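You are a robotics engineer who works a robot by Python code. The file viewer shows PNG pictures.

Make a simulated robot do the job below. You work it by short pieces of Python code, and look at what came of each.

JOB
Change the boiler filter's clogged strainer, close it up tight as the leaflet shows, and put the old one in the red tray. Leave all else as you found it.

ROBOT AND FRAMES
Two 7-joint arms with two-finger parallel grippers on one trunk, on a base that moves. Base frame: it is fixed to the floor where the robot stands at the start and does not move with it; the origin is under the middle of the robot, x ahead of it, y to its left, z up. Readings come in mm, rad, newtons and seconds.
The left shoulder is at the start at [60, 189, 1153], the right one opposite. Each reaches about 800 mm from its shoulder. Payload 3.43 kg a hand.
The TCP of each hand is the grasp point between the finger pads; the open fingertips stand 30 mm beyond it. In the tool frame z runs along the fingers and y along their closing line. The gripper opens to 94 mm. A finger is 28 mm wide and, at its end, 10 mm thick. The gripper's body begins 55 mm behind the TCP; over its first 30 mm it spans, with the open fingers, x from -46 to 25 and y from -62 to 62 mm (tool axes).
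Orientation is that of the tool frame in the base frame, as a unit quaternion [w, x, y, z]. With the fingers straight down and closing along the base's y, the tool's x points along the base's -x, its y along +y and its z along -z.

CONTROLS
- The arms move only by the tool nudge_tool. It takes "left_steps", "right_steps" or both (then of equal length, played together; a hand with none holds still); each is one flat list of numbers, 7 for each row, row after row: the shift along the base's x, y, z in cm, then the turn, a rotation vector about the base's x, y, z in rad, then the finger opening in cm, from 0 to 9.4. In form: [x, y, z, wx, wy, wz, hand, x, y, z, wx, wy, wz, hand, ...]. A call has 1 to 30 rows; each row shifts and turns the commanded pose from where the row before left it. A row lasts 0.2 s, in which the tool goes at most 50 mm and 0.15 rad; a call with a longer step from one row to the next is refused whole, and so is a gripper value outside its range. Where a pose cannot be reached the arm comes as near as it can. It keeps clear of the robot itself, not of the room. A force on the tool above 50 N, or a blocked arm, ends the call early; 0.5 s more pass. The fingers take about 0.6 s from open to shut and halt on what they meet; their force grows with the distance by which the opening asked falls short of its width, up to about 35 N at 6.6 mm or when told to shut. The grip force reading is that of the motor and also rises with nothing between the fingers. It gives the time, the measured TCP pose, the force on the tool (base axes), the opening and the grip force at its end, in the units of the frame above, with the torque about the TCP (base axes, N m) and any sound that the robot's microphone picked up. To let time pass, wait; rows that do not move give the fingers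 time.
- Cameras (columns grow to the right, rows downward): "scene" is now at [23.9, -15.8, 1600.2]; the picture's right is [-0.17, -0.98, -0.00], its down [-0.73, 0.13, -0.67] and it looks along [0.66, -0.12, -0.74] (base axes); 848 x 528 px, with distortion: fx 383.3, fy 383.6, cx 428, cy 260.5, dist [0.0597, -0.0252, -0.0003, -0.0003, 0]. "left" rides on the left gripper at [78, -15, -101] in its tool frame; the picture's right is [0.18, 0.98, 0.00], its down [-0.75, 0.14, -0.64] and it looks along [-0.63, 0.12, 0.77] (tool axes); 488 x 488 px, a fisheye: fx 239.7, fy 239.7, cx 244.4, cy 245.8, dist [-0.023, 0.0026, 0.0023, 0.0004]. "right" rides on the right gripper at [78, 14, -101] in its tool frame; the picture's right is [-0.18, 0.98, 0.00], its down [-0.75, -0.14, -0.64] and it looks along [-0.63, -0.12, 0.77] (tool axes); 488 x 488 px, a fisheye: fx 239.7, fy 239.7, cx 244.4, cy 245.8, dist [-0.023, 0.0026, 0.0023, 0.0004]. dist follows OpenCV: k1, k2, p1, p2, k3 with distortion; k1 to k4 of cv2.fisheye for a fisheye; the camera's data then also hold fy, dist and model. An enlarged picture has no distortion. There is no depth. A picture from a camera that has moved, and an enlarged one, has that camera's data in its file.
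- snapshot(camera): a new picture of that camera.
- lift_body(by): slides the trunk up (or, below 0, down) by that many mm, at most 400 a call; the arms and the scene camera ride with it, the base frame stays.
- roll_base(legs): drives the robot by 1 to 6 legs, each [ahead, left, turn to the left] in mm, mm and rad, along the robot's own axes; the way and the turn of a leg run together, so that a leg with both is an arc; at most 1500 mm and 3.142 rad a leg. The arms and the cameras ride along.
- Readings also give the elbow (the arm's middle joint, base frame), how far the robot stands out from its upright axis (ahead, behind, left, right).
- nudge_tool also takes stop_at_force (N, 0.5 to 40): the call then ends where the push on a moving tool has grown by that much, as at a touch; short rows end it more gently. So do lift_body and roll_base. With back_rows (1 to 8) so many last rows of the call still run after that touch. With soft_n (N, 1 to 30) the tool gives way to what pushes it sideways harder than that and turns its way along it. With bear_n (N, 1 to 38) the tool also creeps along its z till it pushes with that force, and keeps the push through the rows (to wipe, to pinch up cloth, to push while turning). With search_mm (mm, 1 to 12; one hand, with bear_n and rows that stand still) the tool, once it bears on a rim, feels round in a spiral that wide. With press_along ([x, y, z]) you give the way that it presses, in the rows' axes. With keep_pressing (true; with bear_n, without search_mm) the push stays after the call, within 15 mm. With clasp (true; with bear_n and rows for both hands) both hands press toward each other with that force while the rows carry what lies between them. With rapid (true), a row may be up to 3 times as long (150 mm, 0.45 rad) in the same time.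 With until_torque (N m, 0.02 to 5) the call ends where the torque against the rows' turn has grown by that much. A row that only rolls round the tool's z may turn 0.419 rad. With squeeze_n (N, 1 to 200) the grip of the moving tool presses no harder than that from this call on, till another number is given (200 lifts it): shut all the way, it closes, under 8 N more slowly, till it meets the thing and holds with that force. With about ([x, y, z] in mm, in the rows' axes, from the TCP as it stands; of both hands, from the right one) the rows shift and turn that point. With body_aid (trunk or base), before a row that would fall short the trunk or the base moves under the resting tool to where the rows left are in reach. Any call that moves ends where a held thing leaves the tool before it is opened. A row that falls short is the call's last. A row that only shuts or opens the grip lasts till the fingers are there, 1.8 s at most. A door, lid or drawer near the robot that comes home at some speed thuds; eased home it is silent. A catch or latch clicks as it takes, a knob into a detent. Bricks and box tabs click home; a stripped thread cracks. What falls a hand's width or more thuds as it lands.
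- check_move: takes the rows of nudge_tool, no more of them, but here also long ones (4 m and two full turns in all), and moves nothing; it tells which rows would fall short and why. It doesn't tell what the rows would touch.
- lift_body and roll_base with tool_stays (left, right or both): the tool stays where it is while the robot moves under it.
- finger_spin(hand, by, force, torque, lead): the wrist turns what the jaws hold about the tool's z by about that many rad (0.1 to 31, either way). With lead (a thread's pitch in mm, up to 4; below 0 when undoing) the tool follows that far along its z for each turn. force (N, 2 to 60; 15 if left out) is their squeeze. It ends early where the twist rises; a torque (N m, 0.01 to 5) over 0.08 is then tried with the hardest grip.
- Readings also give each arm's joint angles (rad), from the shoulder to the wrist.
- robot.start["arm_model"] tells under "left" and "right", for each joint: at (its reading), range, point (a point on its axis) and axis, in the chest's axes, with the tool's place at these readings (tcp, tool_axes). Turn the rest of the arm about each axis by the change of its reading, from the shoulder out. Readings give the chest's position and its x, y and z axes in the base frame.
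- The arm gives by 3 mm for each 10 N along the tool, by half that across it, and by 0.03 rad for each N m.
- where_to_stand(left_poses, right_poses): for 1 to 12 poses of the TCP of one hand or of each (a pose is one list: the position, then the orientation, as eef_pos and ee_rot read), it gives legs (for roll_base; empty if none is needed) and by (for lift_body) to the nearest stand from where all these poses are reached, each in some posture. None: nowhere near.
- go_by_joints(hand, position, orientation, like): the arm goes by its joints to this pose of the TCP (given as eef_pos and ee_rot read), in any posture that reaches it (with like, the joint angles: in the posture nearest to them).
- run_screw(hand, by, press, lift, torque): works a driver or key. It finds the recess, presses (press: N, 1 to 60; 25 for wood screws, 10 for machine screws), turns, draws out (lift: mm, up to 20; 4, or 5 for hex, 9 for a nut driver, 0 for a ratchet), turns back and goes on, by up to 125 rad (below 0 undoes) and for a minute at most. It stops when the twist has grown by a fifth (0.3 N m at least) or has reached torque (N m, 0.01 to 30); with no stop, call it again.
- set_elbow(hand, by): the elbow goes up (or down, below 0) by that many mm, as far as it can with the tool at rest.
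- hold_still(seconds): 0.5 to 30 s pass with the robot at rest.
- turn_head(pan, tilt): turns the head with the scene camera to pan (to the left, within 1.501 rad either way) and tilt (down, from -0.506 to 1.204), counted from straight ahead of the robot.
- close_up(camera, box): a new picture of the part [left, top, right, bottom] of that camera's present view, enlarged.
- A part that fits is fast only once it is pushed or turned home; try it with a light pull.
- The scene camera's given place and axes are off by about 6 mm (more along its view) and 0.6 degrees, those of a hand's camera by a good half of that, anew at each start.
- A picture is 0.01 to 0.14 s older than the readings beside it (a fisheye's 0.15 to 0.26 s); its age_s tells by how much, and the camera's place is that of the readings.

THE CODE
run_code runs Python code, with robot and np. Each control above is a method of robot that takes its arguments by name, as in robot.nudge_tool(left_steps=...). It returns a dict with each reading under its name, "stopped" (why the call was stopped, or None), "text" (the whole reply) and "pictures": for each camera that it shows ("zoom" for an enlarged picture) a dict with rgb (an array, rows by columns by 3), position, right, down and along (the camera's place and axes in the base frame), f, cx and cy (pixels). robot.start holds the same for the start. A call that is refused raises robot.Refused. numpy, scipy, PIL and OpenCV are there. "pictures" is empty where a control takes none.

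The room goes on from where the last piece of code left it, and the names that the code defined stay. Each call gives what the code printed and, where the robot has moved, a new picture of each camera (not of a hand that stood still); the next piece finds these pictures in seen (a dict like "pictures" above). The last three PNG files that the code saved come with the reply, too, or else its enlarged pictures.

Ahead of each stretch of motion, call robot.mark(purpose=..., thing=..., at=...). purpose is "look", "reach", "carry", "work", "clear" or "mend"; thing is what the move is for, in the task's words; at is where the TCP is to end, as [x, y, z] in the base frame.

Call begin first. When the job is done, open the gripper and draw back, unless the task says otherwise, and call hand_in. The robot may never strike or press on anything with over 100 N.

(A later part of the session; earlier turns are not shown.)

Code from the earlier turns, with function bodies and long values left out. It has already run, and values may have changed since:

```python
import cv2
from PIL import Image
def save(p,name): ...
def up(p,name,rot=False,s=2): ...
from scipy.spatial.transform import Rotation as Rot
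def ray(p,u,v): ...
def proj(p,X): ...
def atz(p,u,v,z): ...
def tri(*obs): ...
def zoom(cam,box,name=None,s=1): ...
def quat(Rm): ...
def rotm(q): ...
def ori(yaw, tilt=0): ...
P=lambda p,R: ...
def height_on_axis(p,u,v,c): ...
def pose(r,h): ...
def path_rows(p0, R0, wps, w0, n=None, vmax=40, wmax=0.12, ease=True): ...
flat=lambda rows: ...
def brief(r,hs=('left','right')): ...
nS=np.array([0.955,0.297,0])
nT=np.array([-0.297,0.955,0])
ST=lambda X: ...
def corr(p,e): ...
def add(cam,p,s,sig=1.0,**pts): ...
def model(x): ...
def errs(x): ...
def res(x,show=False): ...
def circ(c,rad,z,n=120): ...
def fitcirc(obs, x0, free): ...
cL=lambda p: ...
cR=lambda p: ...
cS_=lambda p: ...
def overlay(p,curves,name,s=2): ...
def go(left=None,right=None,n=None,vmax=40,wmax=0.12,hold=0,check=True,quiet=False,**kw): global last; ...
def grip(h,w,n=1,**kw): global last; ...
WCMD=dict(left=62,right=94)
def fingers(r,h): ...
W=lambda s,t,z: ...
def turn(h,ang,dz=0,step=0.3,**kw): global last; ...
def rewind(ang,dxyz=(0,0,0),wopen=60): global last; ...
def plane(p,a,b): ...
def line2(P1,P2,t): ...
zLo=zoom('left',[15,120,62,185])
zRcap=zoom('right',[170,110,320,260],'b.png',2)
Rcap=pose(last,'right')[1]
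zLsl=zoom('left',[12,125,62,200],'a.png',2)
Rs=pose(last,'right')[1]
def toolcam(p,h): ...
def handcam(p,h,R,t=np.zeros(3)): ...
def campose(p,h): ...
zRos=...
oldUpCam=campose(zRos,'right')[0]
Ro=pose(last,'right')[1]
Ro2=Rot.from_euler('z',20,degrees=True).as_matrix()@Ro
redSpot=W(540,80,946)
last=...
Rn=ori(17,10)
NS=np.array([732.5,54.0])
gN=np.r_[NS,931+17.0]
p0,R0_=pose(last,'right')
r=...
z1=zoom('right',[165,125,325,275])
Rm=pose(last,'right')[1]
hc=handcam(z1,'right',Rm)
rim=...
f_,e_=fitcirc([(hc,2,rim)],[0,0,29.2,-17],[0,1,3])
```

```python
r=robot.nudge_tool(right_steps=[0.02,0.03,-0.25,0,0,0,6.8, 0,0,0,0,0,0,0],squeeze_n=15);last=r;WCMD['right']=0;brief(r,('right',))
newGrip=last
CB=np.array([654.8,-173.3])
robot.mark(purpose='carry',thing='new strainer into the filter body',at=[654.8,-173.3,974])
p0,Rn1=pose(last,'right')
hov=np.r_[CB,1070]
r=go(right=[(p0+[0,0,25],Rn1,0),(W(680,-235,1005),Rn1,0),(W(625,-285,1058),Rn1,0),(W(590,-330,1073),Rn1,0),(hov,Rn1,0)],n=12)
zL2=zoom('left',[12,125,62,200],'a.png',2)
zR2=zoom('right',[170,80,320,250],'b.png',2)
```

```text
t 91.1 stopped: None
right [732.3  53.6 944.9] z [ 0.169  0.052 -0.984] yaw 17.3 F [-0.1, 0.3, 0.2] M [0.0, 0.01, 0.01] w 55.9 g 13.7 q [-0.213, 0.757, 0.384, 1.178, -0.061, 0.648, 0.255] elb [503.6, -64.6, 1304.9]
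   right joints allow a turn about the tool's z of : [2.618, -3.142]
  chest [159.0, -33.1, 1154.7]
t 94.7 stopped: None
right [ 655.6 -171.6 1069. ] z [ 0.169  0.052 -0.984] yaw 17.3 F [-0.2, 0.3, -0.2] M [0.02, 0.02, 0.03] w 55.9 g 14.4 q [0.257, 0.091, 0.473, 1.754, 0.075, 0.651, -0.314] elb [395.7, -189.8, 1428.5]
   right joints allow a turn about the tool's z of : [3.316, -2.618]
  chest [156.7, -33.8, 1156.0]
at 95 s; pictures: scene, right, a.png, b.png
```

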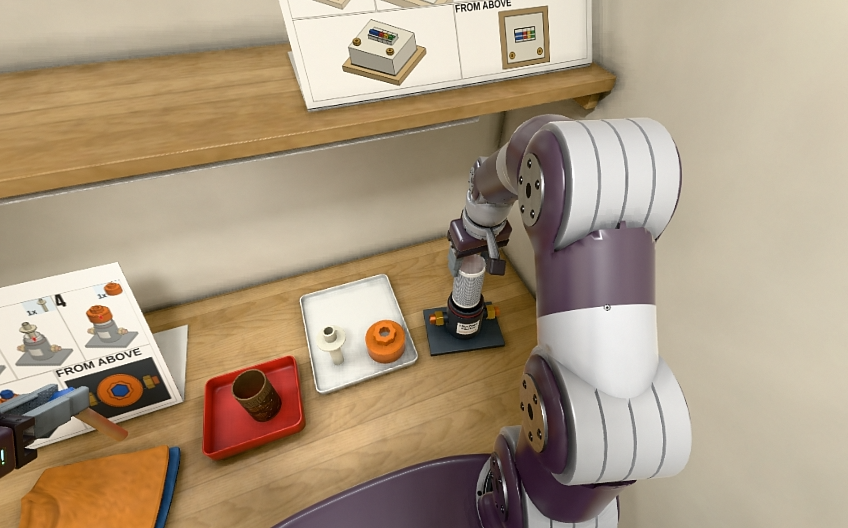

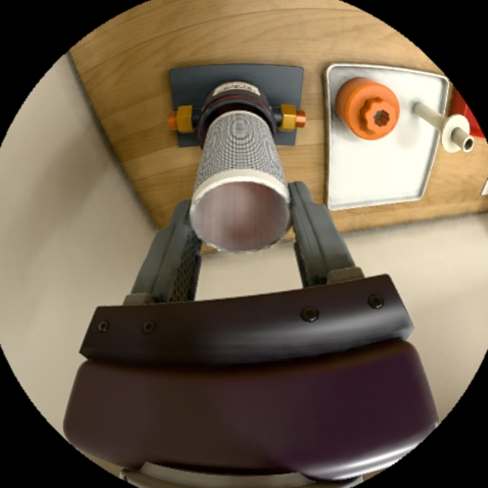

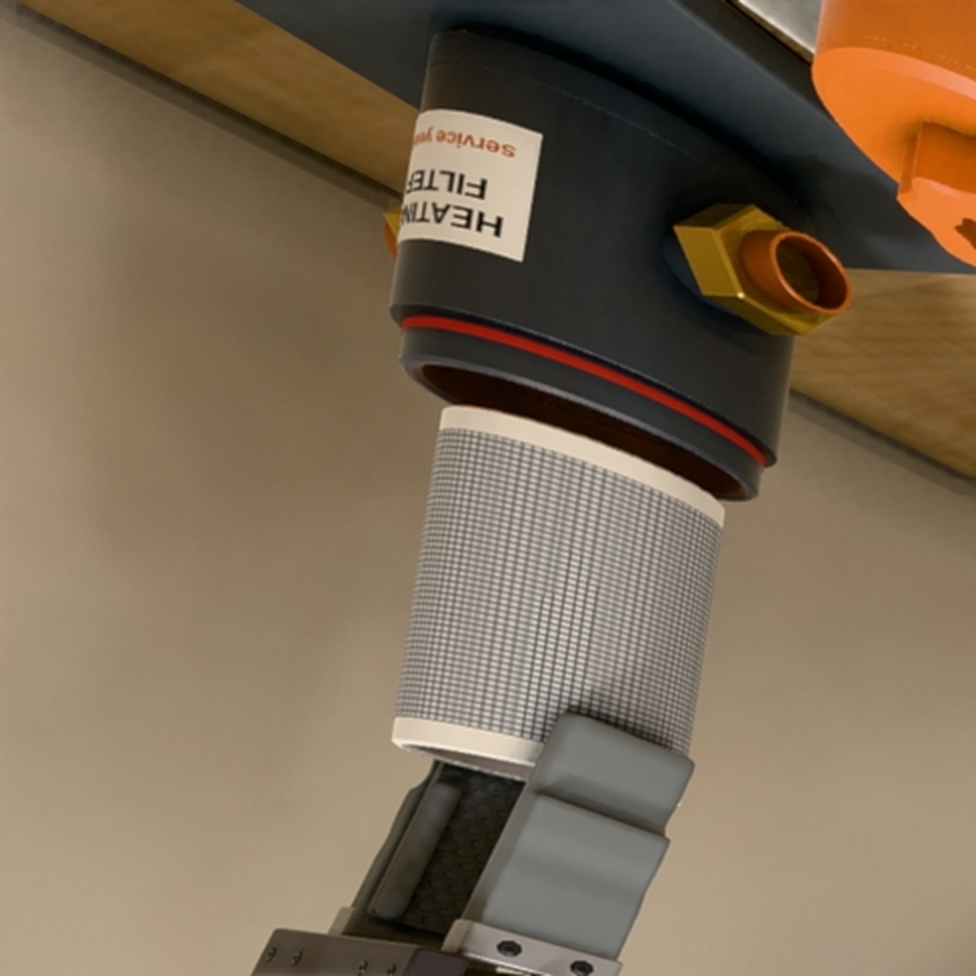

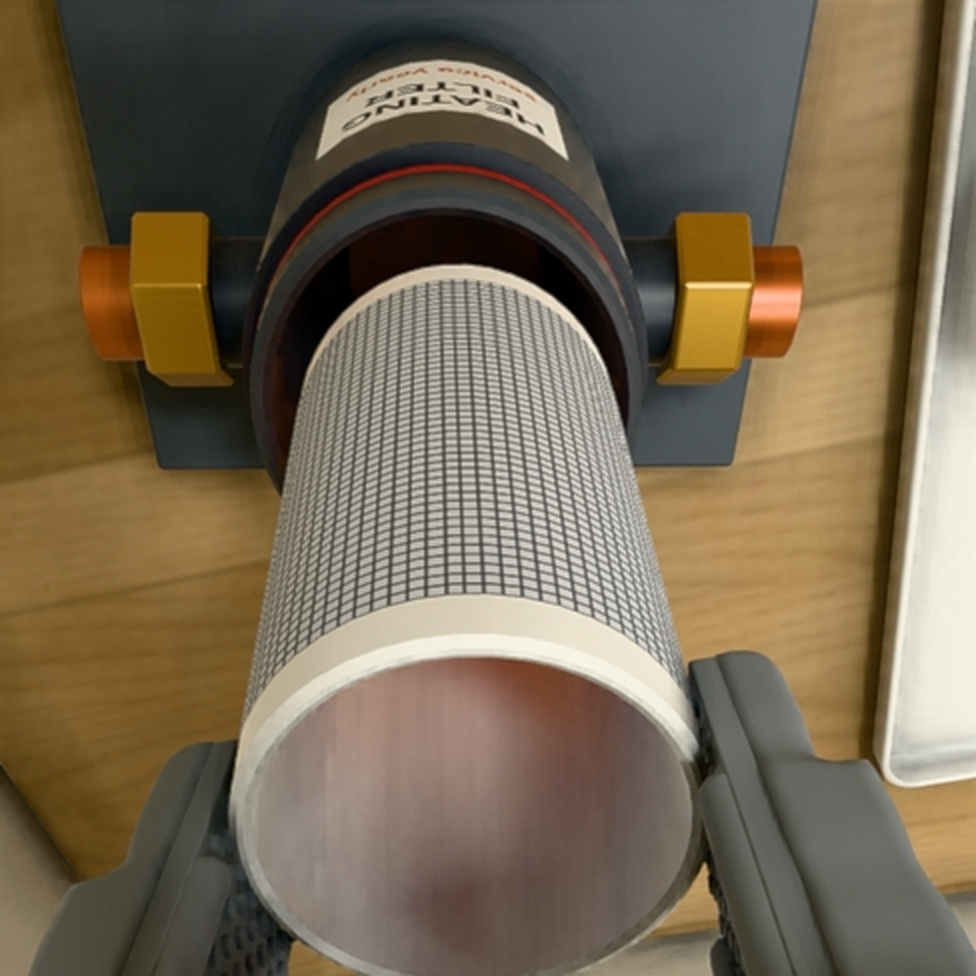

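```python
a=fitcirc([(cL(zL2),2,[(443,409),(480,406),(560,425),(650,462),(723,508)]),(cR(zR2),2,[(312,365),(345,310),(400,275),(460,264),(520,278),(575,315),(602,362)])],[655,-173,29.2,953],[0,1,3]);print('new bottom',a)
b=fitcirc([(cL(zL2),2,[(402,362),(440,356),(540,381),(650,424),(740,475),(757,496)]),(cR(zR2),2,[(252,390),(275,300),(345,228),(445,195),(540,222),(610,290),(637,385)])],[655,-173,36.3,939],[0,1,2,3]);print('neck',b)
c=fitcirc([(cL(zL2),2,[(393,742),(450,753),(520,768)]),(cR(zR2),2,[(229,815),(260,725),(350,660),(470,634),(600,662),(680,725),(706,810),(660,920),(280,930)])],[655,-173,29.2,1056],[0,1,3]);print('new top',c)
print(campose(zR2,'right')[0])
```

```text
new bottom (array([ 652.8, -172.4,   29.2,  949.5]), 1.55)
neck (array([ 654.4, -174.3,   37.1,  938.5]), 1.35)
new top (array([ 653.7, -172.8,   29.2, 1054.3]), 1.23)
[ 653.002 -172.285 1069.886]
at 95 s; pictures: none, as the robot has not moved
```

```python
rows=[[0.12,-0.16,-0.4,0,0,0,0]]+[[0,0,-0.5,0,0,0,0]]*20
r=robot.nudge_tool(right_steps=flat(rows),stop_at_force=4);last=r;brief(r,('right',))
zL3=zoom('left',[12,125,62,200],'a.png',2)
zR3=zoom('right',[165,115,325,275],'b.png',2)
print(campose(zR3,'right')[0])
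```

```text
t 99.5 stopped: stopped in row 21 (right hand): the force on the tool changed by as much as was asked; the commanded pose now lies on the row's line, as far along as the tool got
right [ 657.5 -171.7  972.2] z [ 0.169  0.052 -0.984] yaw 17.3 F [-0.3, 0.0, 0.2] M [0.03, -0.03, 0.0] w 55.9 g 13.9 q [0.262, 0.244, 0.614, 1.738, 0.127, 0.374, -0.379] elb [450.5, -190.2, 1390.4]
   right joints allow a turn about the tool's z of : [3.316, -2.618]
   stopped in row 21 (right hand) : the force on the tool changed by as much as was asked; the commanded pose now lies on the row's line, as far along as the tool got
  chest [156.7, -33.8, 1156.0]
[ 654.463 -172.63   972.899]
at 100 s; pictures: scene, right, a.png, b.png
```

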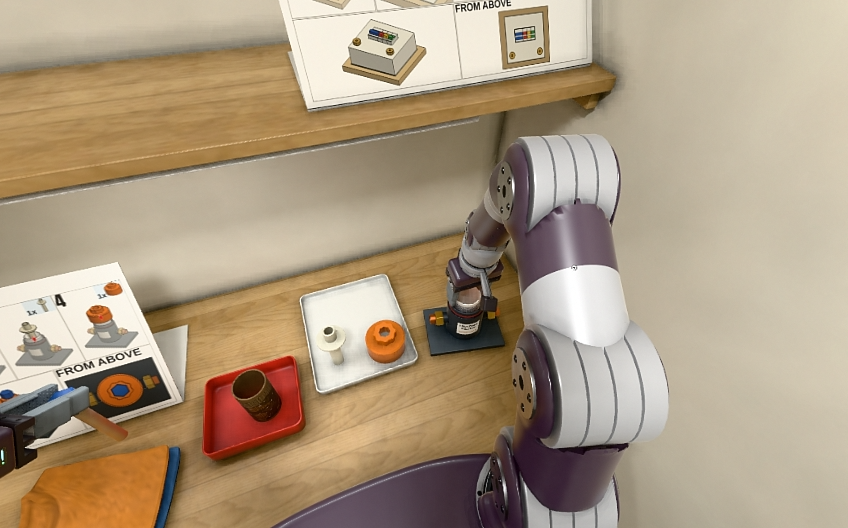

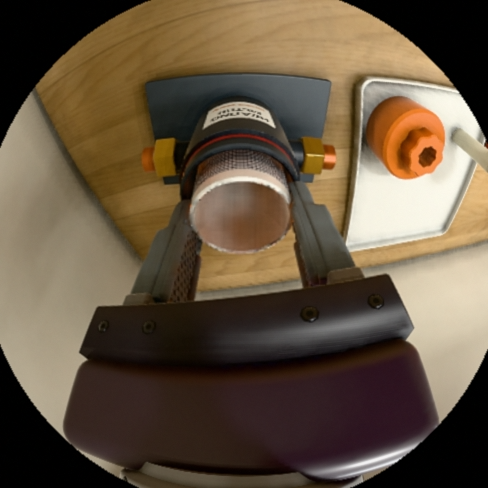

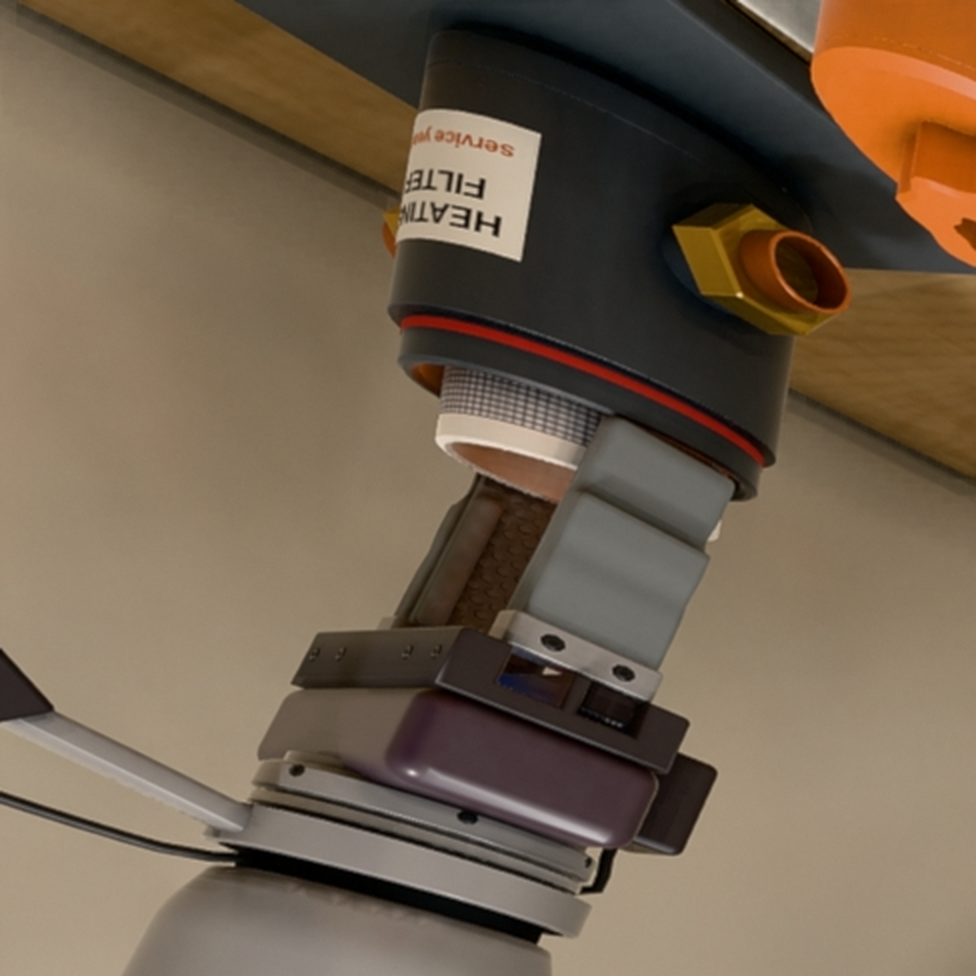

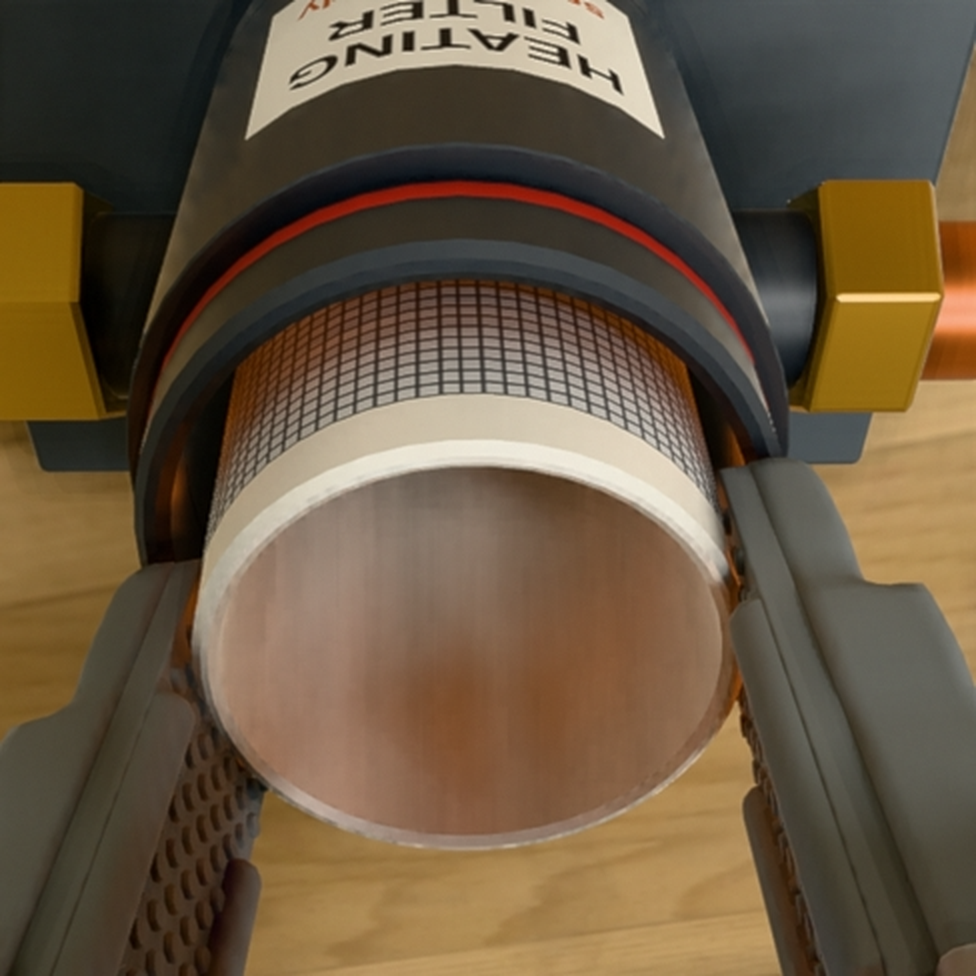

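```python
robot.mark(purpose='clear',thing='new strainer',at=[655,-173,1010])
grip('right',76)
zL4=zoom('left',[12,125,62,200])
def crop(p,b,s=6): return cv2.resize(p['rgb'][b[1]:b[3],b[0]:b[2]],None,fx=s,fy=s,interpolation=cv2.INTER_CUBIC)
b=(195,150,265,255)
im=np.hstack([crop(zLsl,b),crop(zL3,b),crop(zL4,b)])
for y in range(0,im.shape[0],60): im[y,::4]=(0,255,0)
Image.fromarray(im).save('a.png')
```

```text
t 100.0 stopped: None
right [ 655.4 -172.5  972.2] z [ 0.168  0.05  -0.985] yaw 17.3 F [-0.1, 0.7, -0.4] M [0.03, 0.03, 0.01] w 76.1 g 0.0 q [0.26, 0.244, 0.614, 1.738, 0.124, 0.375, -0.374] elb [450.5, -190.2, 1390.4]
   left_mean force : [-0.01, -0.04, -1.9]
   right_mean force : [0.42, -0.16, -0.01]
   right joints allow a turn about the tool's z of : [3.316, -2.618]
  chest [156.8, -33.7, 1156.0]
at 100 s; pictures: scene, right, a.png
```

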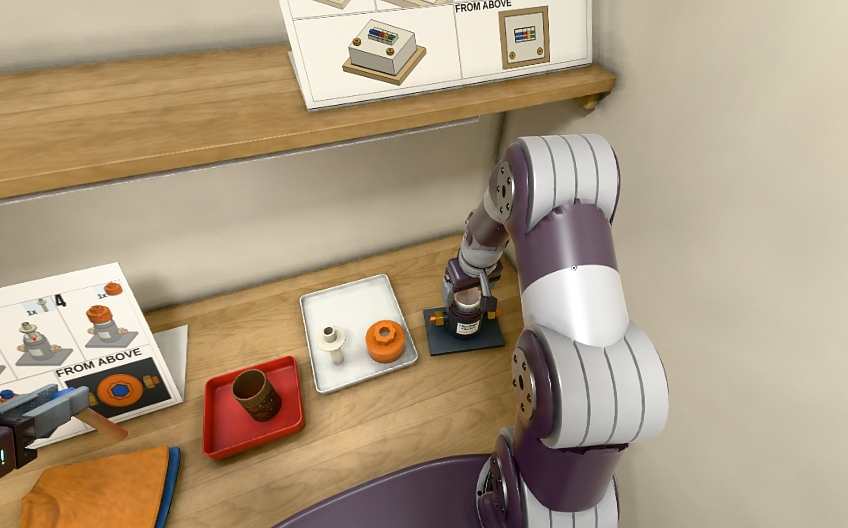

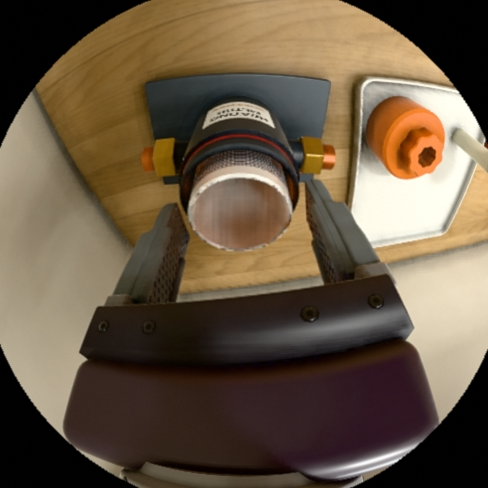

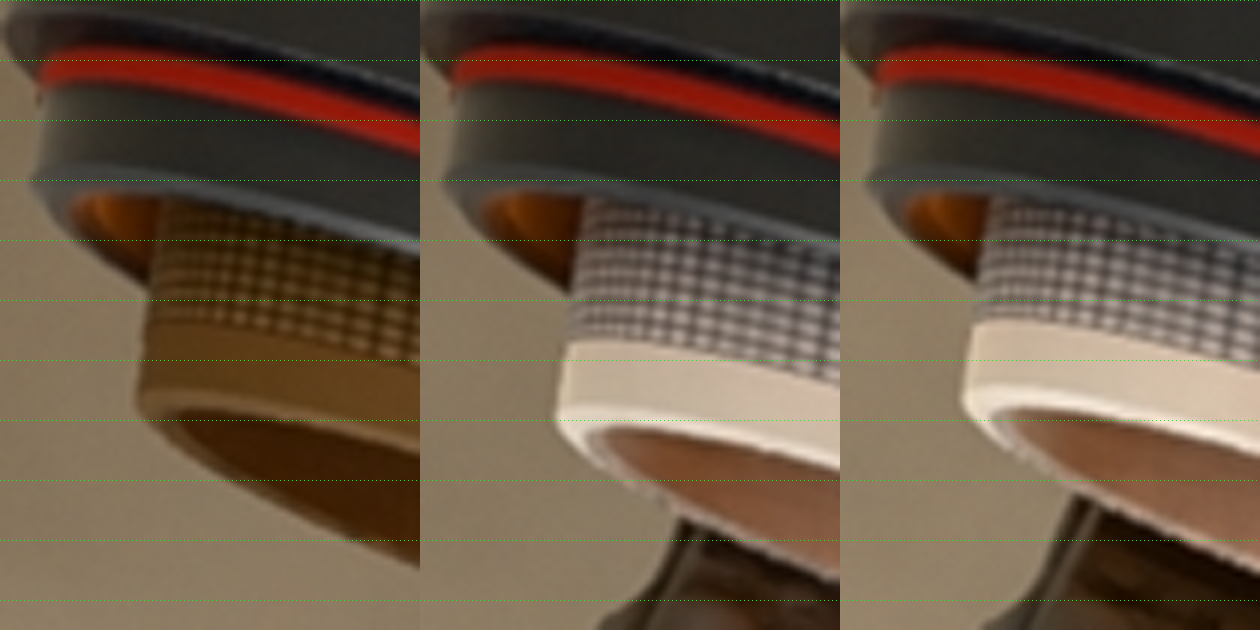

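```python
gS2=np.array([586.0,106.2,956.2])
robot.mark(purpose='reach',thing='flanged sleeve',at=gS2.tolist())
p0,R0_=pose(last,'right')
r=go(right=[(p0+[0,0,32],R0_,76),(W(575,-290,1012),ori(17,13),68),(W(580,-110,1005),Rs,50),(gS2+[0,0,34]-8*nS,Rs,46),(gS2,Rs,46)],n=13)
zS3=zoom('right',[180,85,300,245],'a.png',2)
```

```text
t 103.0 stopped: None
right [588.4 105.8 955.4] z [ 0.328  0.109 -0.938] yaw 17.0 F [-0.3, -0.6, -0.8] M [0.0, -0.03, -0.01] w 46.4 g 0.0 q [-0.543, 0.269, 0.794, 1.499, -0.583, 0.319, 1.08] elb [404.3, -52.9, 1357.0]
   right joints allow a turn about the tool's z of : [2.094, -4.538]
  chest [156.2, -33.9, 1155.8]
at 103 s; pictures: scene, right, a.png
```

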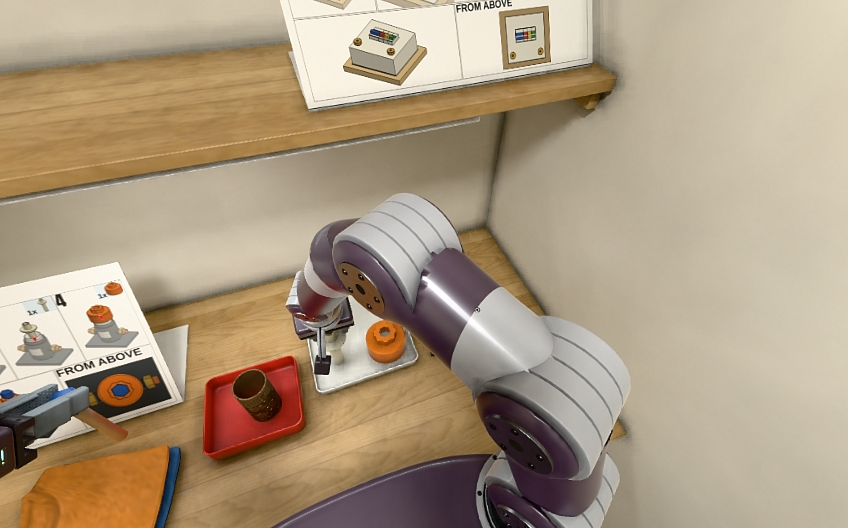

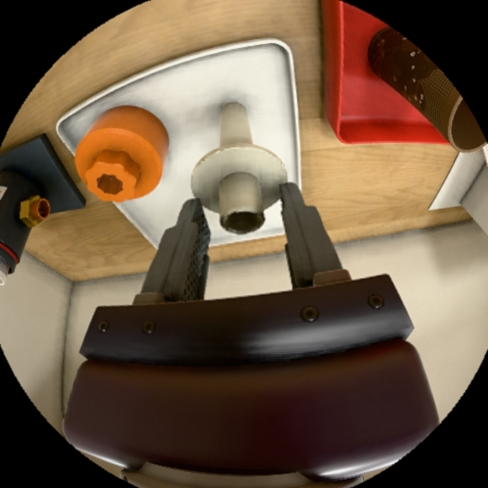

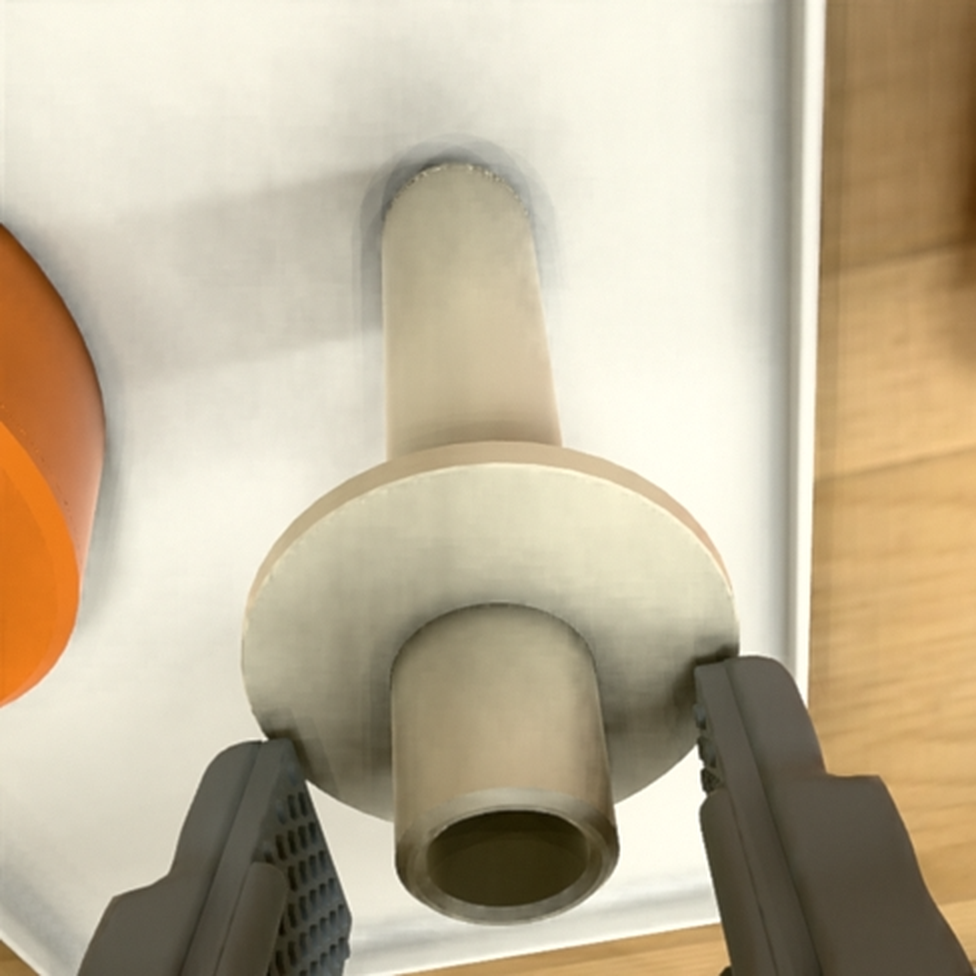

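```python
r=robot.nudge_tool(right_steps=[-0.1,-0.02,0.05,0,0,0,3.4, 0,0,0,0,0,0,0],squeeze_n=22);last=r;WCMD['right']=0;brief(r,('right',))
robot.mark(purpose='carry',thing='flanged sleeve into the new strainer',at=[656.5,-172.6,996])
p0,Rs2=pose(last,'right');T2=np.array([656.5,-172.6])
r=go(right=[(p0+[0,0,45],Rs2,0),(W(585,-130,1062),Rs2,0),(W(576,-270,1102),Rs2,0),(np.r_[T2,1104]+15*nT,Rs2,0),(np.r_[T2,1090],Rs2,0),(np.r_[T2,1011],Rs2,0)],n=17)
zL5=zoom('left',[12,125,62,200],'a.png',2)
zR5=zoom('right',[175,105,315,245],'b.png',2)
```

```text
t 104.3 stopped: None
right [586.6 105.1 956.9] z [ 0.335  0.104 -0.937] yaw 17.0 F [0.8, 0.4, 0.8] M [0.0, 0.01, 0.02] w 22.5 g 19.4 q [-0.552, 0.257, 0.81, 1.492, -0.609, 0.326, 1.108] elb [397.4, -51.5, 1357.5]
   right joints allow a turn about the tool's z of : [2.094, -4.538]
  chest [156.0, -34.0, 1155.7]
t 108.2 stopped: None
right [ 655.5 -171.7 1011. ] z [ 0.332  0.107 -0.937] yaw 17.0 F [0.1, 0.3, -1.2] M [0.01, -0.03, -0.04] w 22.5 g 18.5 q [0.288, 0.026, 0.719, 1.801, 0.396, 0.272, -0.649] elb [408.8, -196.4, 1407.6]
   right joints allow a turn about the tool's z of : [4.014, -2.443]
  chest [159.0, -35.4, 1155.2]
at 108 s; pictures: scene, right, a.png, b.png
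```

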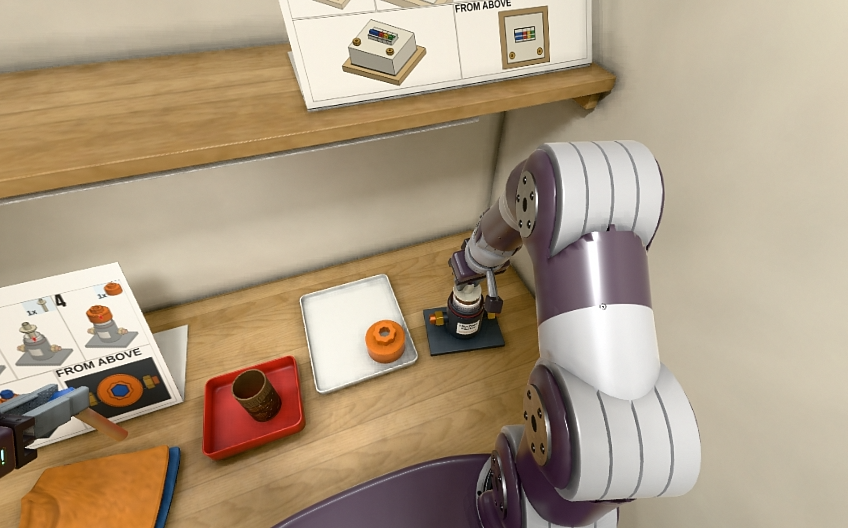

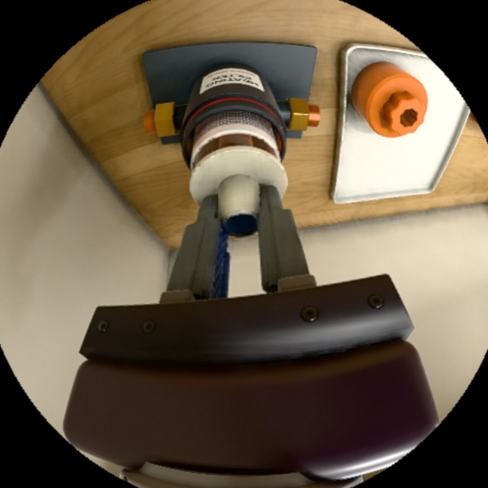

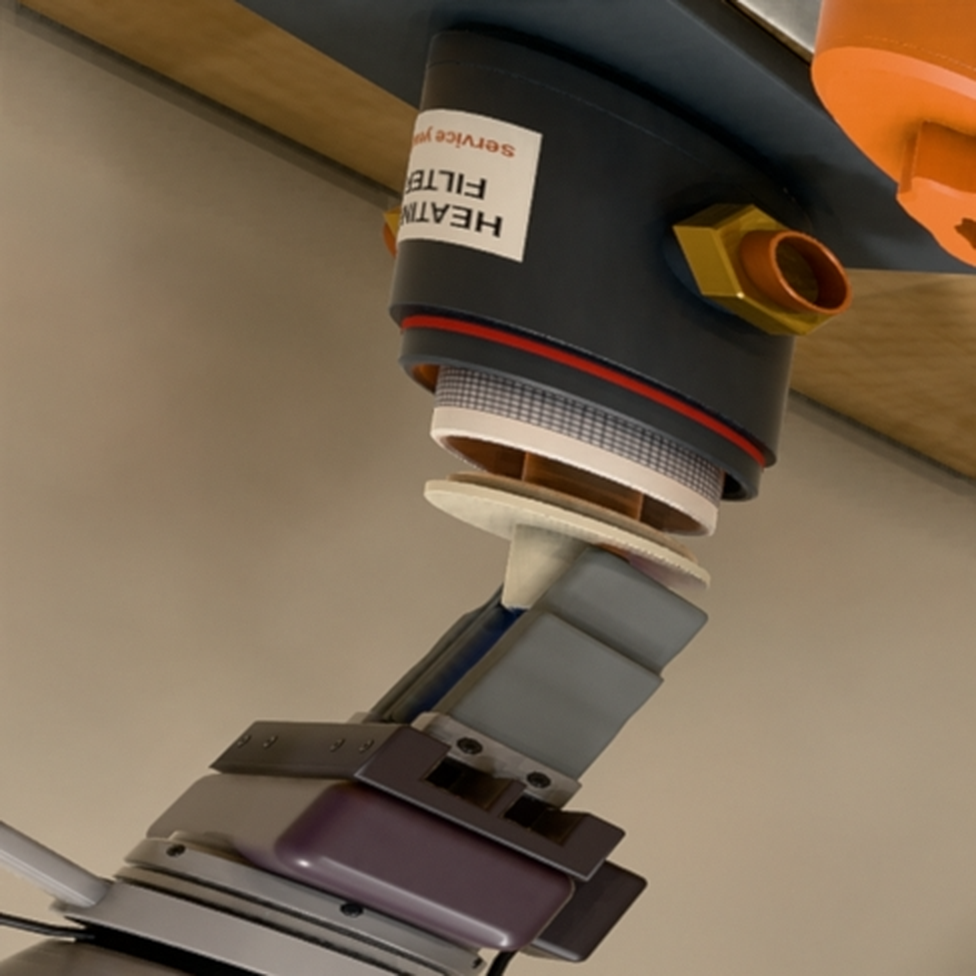

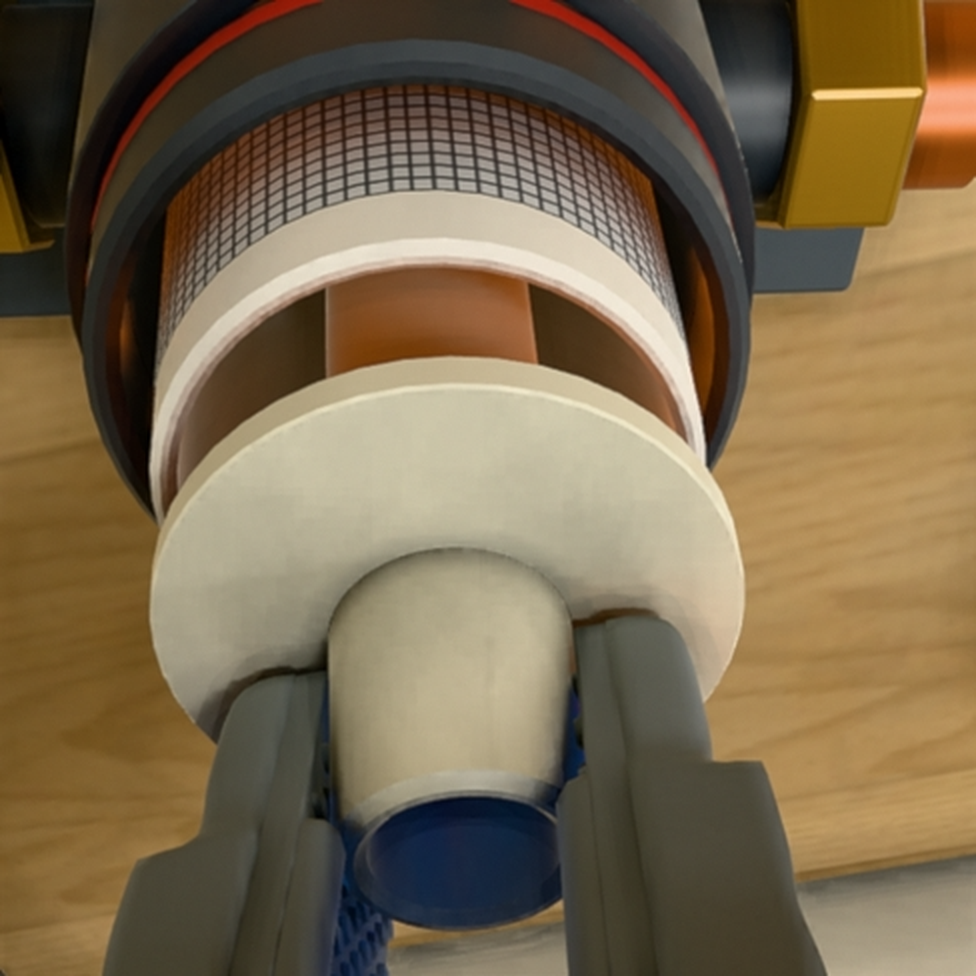

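```python
a=fitcirc([(cL(zL5),2,[(431,432),(470,430),(560,451),(660,490),(715,529),(470,463)]),(cR(zR5),2,[(149,470),(180,385),(280,282),(420,238),(560,262),(660,345),(703,440)])],[655,-173,29.2,956],[0,1,3]);print('rim',a)
b=fitcirc([(cL(zL5),2,[(424,492),(470,493),(560,517),(650,552),(709,586),(460,517)]),(cR(zR5),2,[(151,610),(185,520),(300,422),(440,384),(590,410),(700,490),(745,590),(715,685),(175,700)])],[655,-173,29.2,975],[0,1,3]);print('flange top',b)
c=fitcirc([(cL(zL5),2,[(402,362),(440,356),(540,381),(650,424),(740,475),(757,496)]),(cR(zR5),2,[(84,340),(115,230),(230,110),(410,65),(590,100),(700,200),(748,320)])],[655,-173,36.3,939],[0,1,2,3]);print('neck',c)
```

```text
rim (array([ 653.9, -173.3,   29.2,  955. ]), 2.22)
flange top (array([ 654. , -172.5,   29.2,  975.1]), 1.96)
neck (array([ 655.5, -173.6,   37.6,  938.7]), 1.9)
at 108 s; pictures: none, as the robot has not moved
```

```python
rows=[[0.02,-0.07,-0.3,0,0,0,0]]+[[0,0,-0.3,0,0,0,0]]*6
r=robot.nudge_tool(right_steps=flat(rows),stop_at_force=4);last=r;brief(r,('right',))
zL6=zoom('left',[15,120,62,185])
b=(185,180,380,340)
im=np.hstack([crop(zLo,b,3),crop(zL6,b,3)])
for y in range(0,im.shape[0],40): im[y,::4]=(0,255,0)
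Image.fromarray(im).save('a.png')
zR6=zoom('right',[175,115,315,255],'b.png',2)
```

```text
t 110.0 stopped: stopped in row 7 (right hand): the force on the tool changed by as much as was asked; the commanded pose now lies on the row's line, as far along as the tool got
right [ 657. -172.  996.] z [ 0.332  0.107 -0.937] yaw 17.0 F [-0.1, 0.0, 0.7] M [-0.01, -0.01, 0.02] w 22.6 g 18.8 q [0.29, 0.035, 0.768, 1.778, 0.45, 0.241, -0.707] elb [414.5, -200.6, 1401.7]
   right joints allow a turn about the tool's z of : [4.189, -2.443]
   stopped in row 7 (right hand) : the force on the tool changed by as much as was asked; the commanded pose now lies on the row's line, as far along as the tool got
  chest [159.0, -35.5, 1155.2]
at 110 s; pictures: scene, right, a.png, b.png
```

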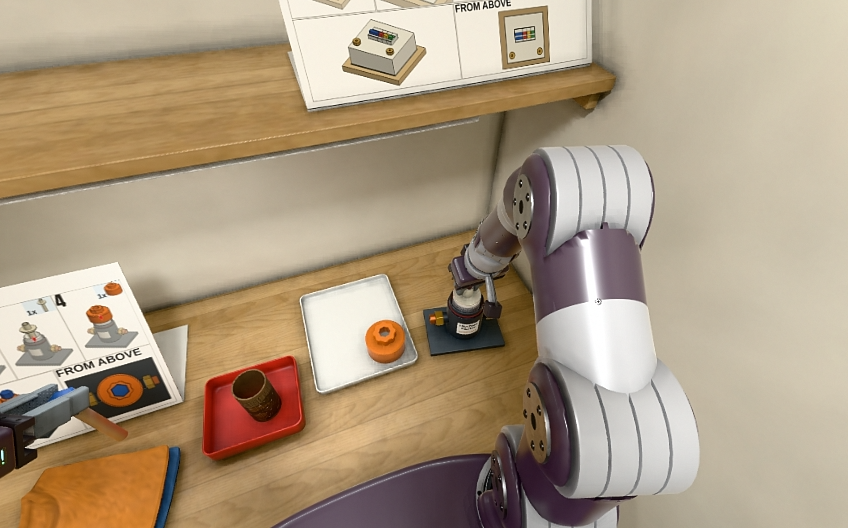

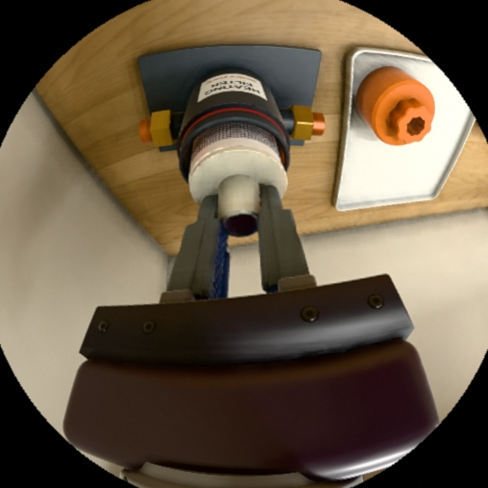

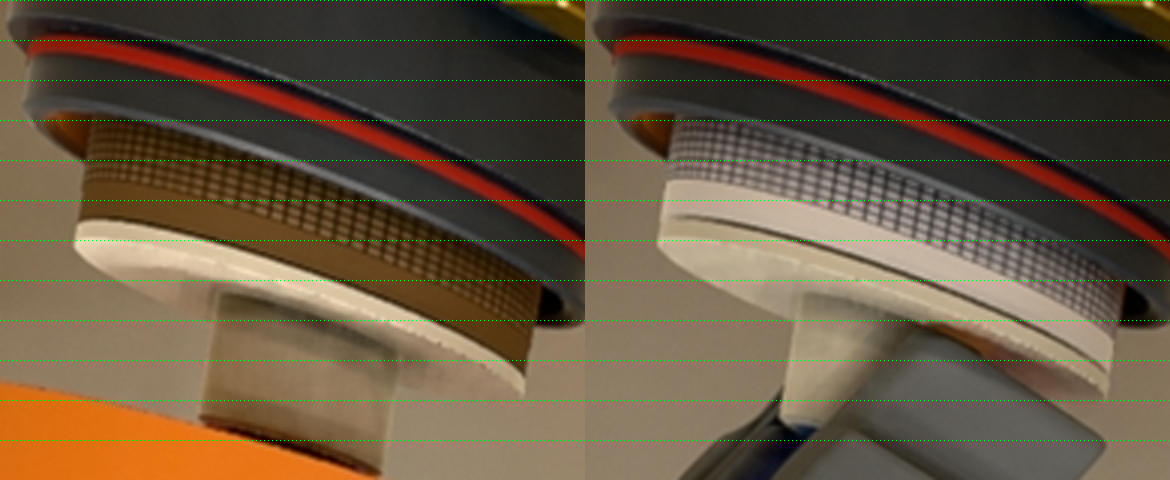

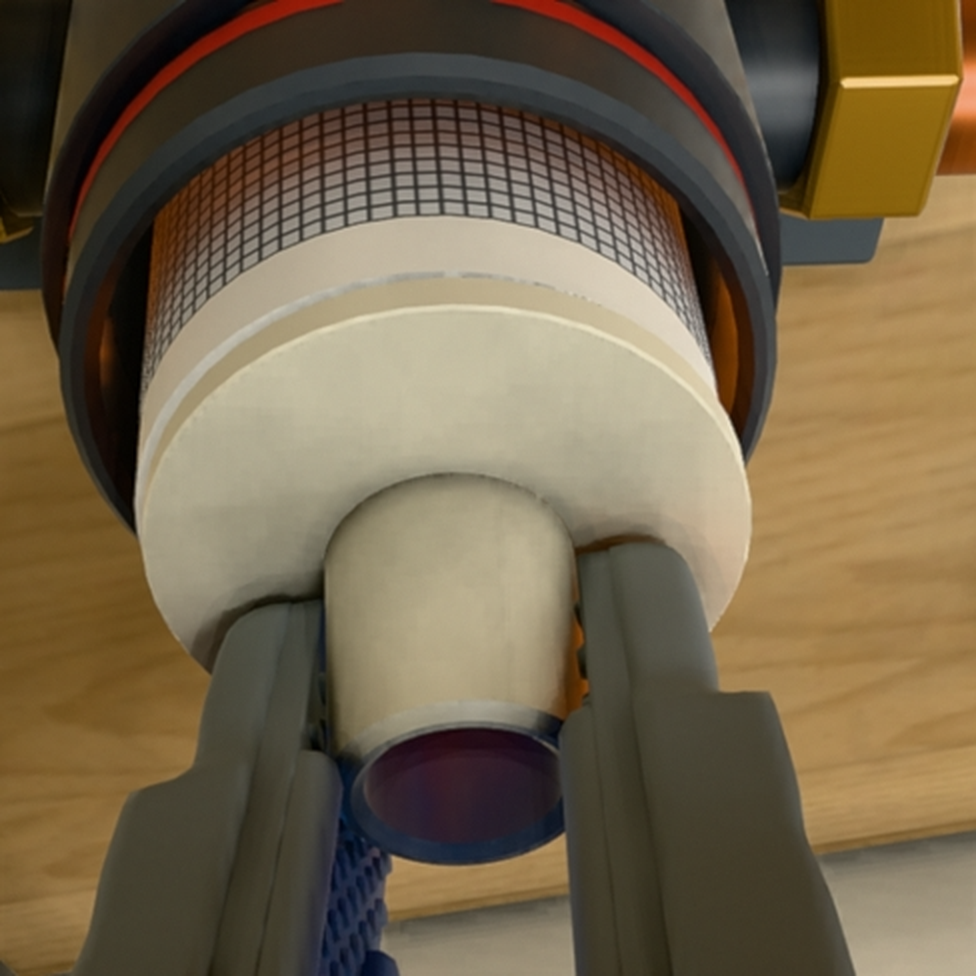

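```python
robot.mark(purpose='clear',thing='flanged sleeve',at=[650,-174,1030])
grip('right',46)
gC=np.array([616.0,3.4,901.8])
robot.mark(purpose='reach',thing='orange cap',at=gC.tolist())
p0,R0_=pose(last,'right')
r=go(right=[(p0+[0,0,36]-6*nS,R0_,48),(W(572,-290,1030),ori(21,13),58),(W(588,-195,975),ori(28,2),66),(gC+[0,0,35],Rcap,66),(gC,Rcap,66)],n=12)
zR7=zoom('right',[170,110,320,260],'a.png',2)
```

```text
t 110.5 stopped: None
right [ 656.1 -174.1  996.8] z [ 0.33   0.107 -0.938] yaw 17.0 F [-0.6, 0.2, 0.1] M [0.02, 0.01, -0.01] w 45.5 g 0.1 q [0.291, 0.038, 0.764, 1.777, 0.445, 0.244, -0.703] elb [416.0, -197.1, 1398.3]
   left_mean force : [-0.26, -0.04, -1.79]
   right_mean force : [-0.27, 0.07, 0.04]
   right joints allow a turn about the tool's z of : [4.189, -2.443]
  chest [159.0, -35.5, 1155.2]
t 113.3 stopped: None
right [615.7   3.5 902.1] z [ 0.001 -0.004 -1.   ] yaw 29.2 F [-0.8, -0.3, 0.9] M [0.01, 0.02, 0.01] w 65.5 g 0.0 q [-0.232, 0.543, 0.581, 1.518, -0.01, 0.499, 0.031] elb [478.9, -75.2, 1329.0]
   right joints allow a turn about the tool's z of : [2.967, -2.967]
  chest [158.8, -33.0, 1156.3]
at 113 s; pictures: scene, right, a.png
```

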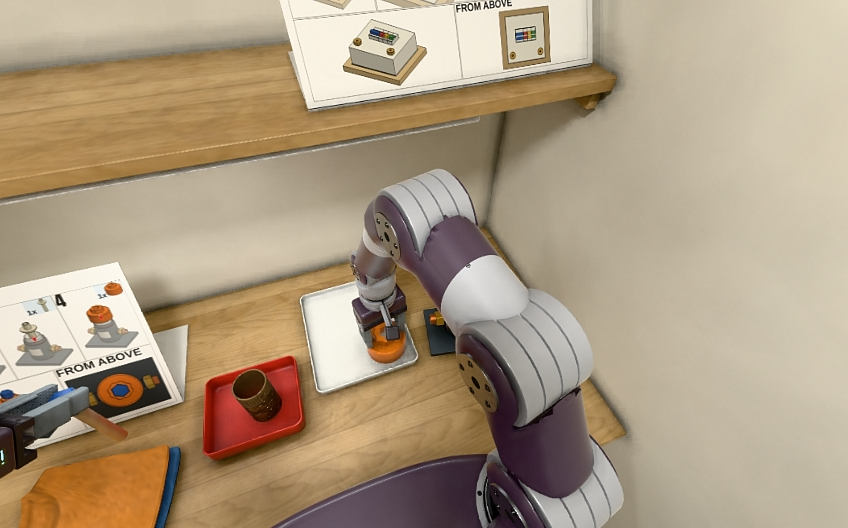

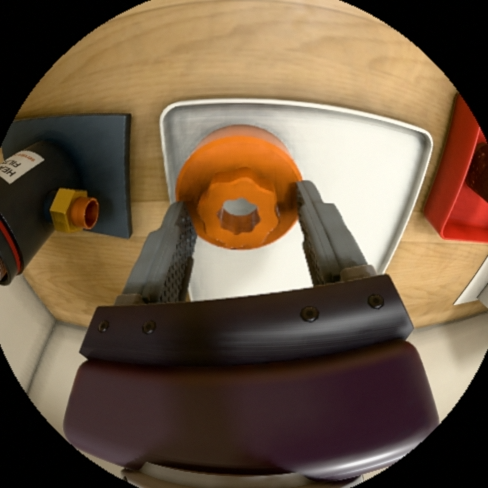

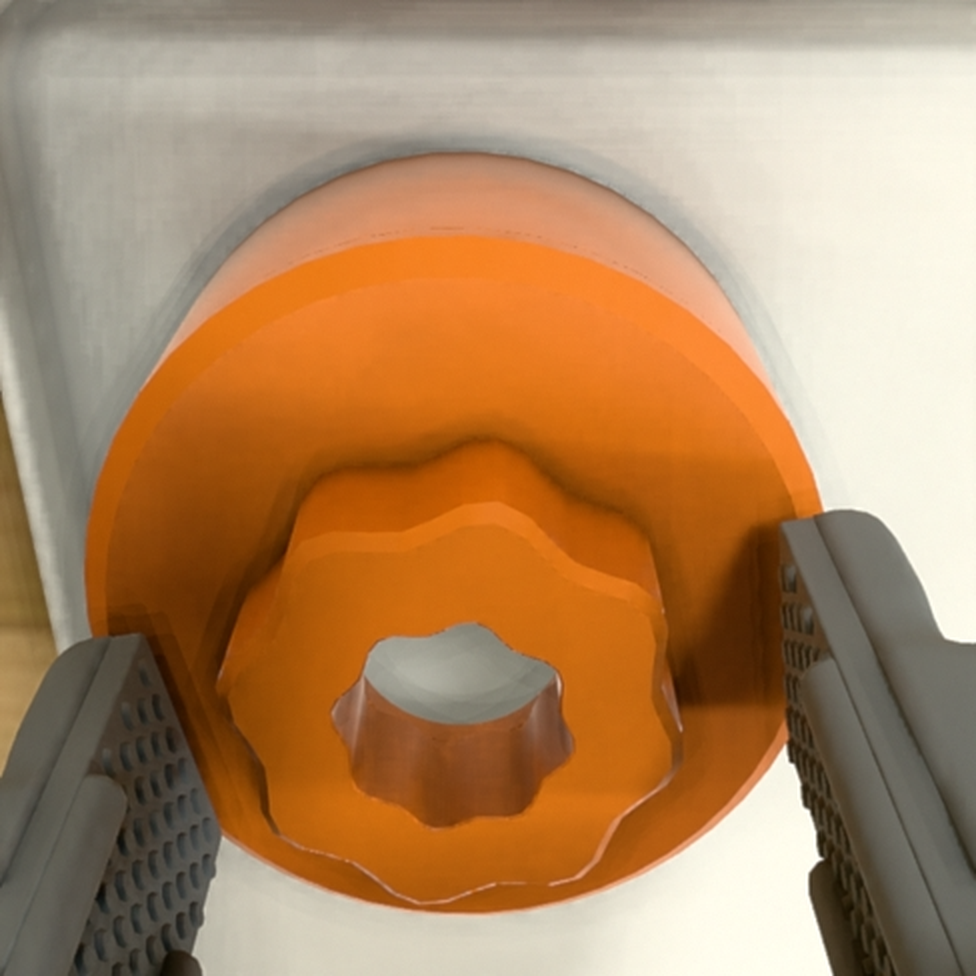

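```python
def fit_tool(p,h,pts,r_,z0,s=2):
    return fitcirc([(toolcam(p,h),s,pts)],[0,0,r_,z0],[0,1,3])
now=[(84,570),(110,445),(200,325),(320,257),(450,235),(580,257),(700,330),(790,440),(820,510),(760,775),(620,882),(460,912),(300,882)]
old=[(96,600),(125,465),(220,345),(340,280),(470,258),(600,280),(730,355),(825,465),(858,590),(650,900),(480,938),(330,912)]
print('now',fit_tool(zR7,'right',now,42.9,35));print('as taken off',fit_tool(zRcap,'right',old,42.9,35))
print('now bottom',fit_tool(zR7,'right',[(200,295),(290,200),(380,160),(460,152),(550,165),(650,220),(725,300)],42.9,75))
print('old bottom',fit_tool(zRcap,'right',[(215,305),(300,215),(400,174),(475,166),(560,178),(660,228),(745,315)],42.9,75))
print(campose(zR7,'right')[0],campose(zRcap,'right')[0])
```

```text
now (array([ 1.3, -2.4, 42.9, 41.6]), 1.01)
as taken off (array([ 0.1, -0.3, 42.9, 37.3]), 1.02)
now bottom (array([ 0.7, -2.4, 42.9, 85. ]), 0.6)
old bottom (array([-0.3, -0.5, 42.9, 79.9]), 0.76)
[615.202   5.816 903.803] [ 654.877 -172.645 1075.528]
at 113 s; pictures: none, as the robot has not moved
```

```python
Rm=pose(last,'right')[1];d=Rm@np.array([1.1,-2.3,3.5])/10
r=robot.nudge_tool(right_steps=[d[0],d[1],d[2],0,0,0,5.8, 0,0,0,0,0,0,0],squeeze_n=200);last=r;WCMD['right']=0;brief(r,('right',))
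robot.mark(purpose='carry',thing='orange cap onto the filter',at=[655.5,-173.8,1013])
p0,Rc2=pose(last,'right');T3=np.array([655.8,-173.8])
r=go(right=[(p0+[0,0,45],Rc2,0),(W(583,-205,1015),Rc2,0),(W(572,-270,1071),Rc2,0),(np.r_[T3,1074]+12*nT,Rc2,0),(np.r_[T3,1064],Rc2,0),(np.r_[T3,1030],Rc2,0)],n=13)
zL8=zoom('left',[15,120,62,185],'a.png',2)
zR8=zoom('right',[170,110,320,260],'b.png',2)
```

```text
t 114.2 stopped: None
right [616.2   3.  900.3] z [ 0.003 -0.005 -1.   ] yaw 29.2 F [0.4, 1.5, 3.6] M [0.05, 0.1, -0.03] w 47.1 g 34.9 q [-0.227, 0.548, 0.585, 1.517, -0.012, 0.494, 0.026] elb [479.7, -74.6, 1327.6]
   right joints allow a turn about the tool's z of : [2.967, -2.967]
  chest [158.4, -32.8, 1156.4]
t 117.3 stopped: None
right [ 655.2 -175.3 1028.3] z [ 0.002 -0.006 -1.   ] yaw 29.2 F [0.1, 0.6, -1.6] M [-0.02, -0.03, -0.02] w 47.1 g 34.3 q [0.239, 0.262, 0.469, 1.646, -0.009, 0.763, -0.443] elb [444.3, -187.8, 1403.3]
   right joints allow a turn about the tool's z of : [3.316, -2.443]
  chest [157.2, -35.2, 1156.9]
at 117 s; pictures: scene, right, a.png, b.png
```

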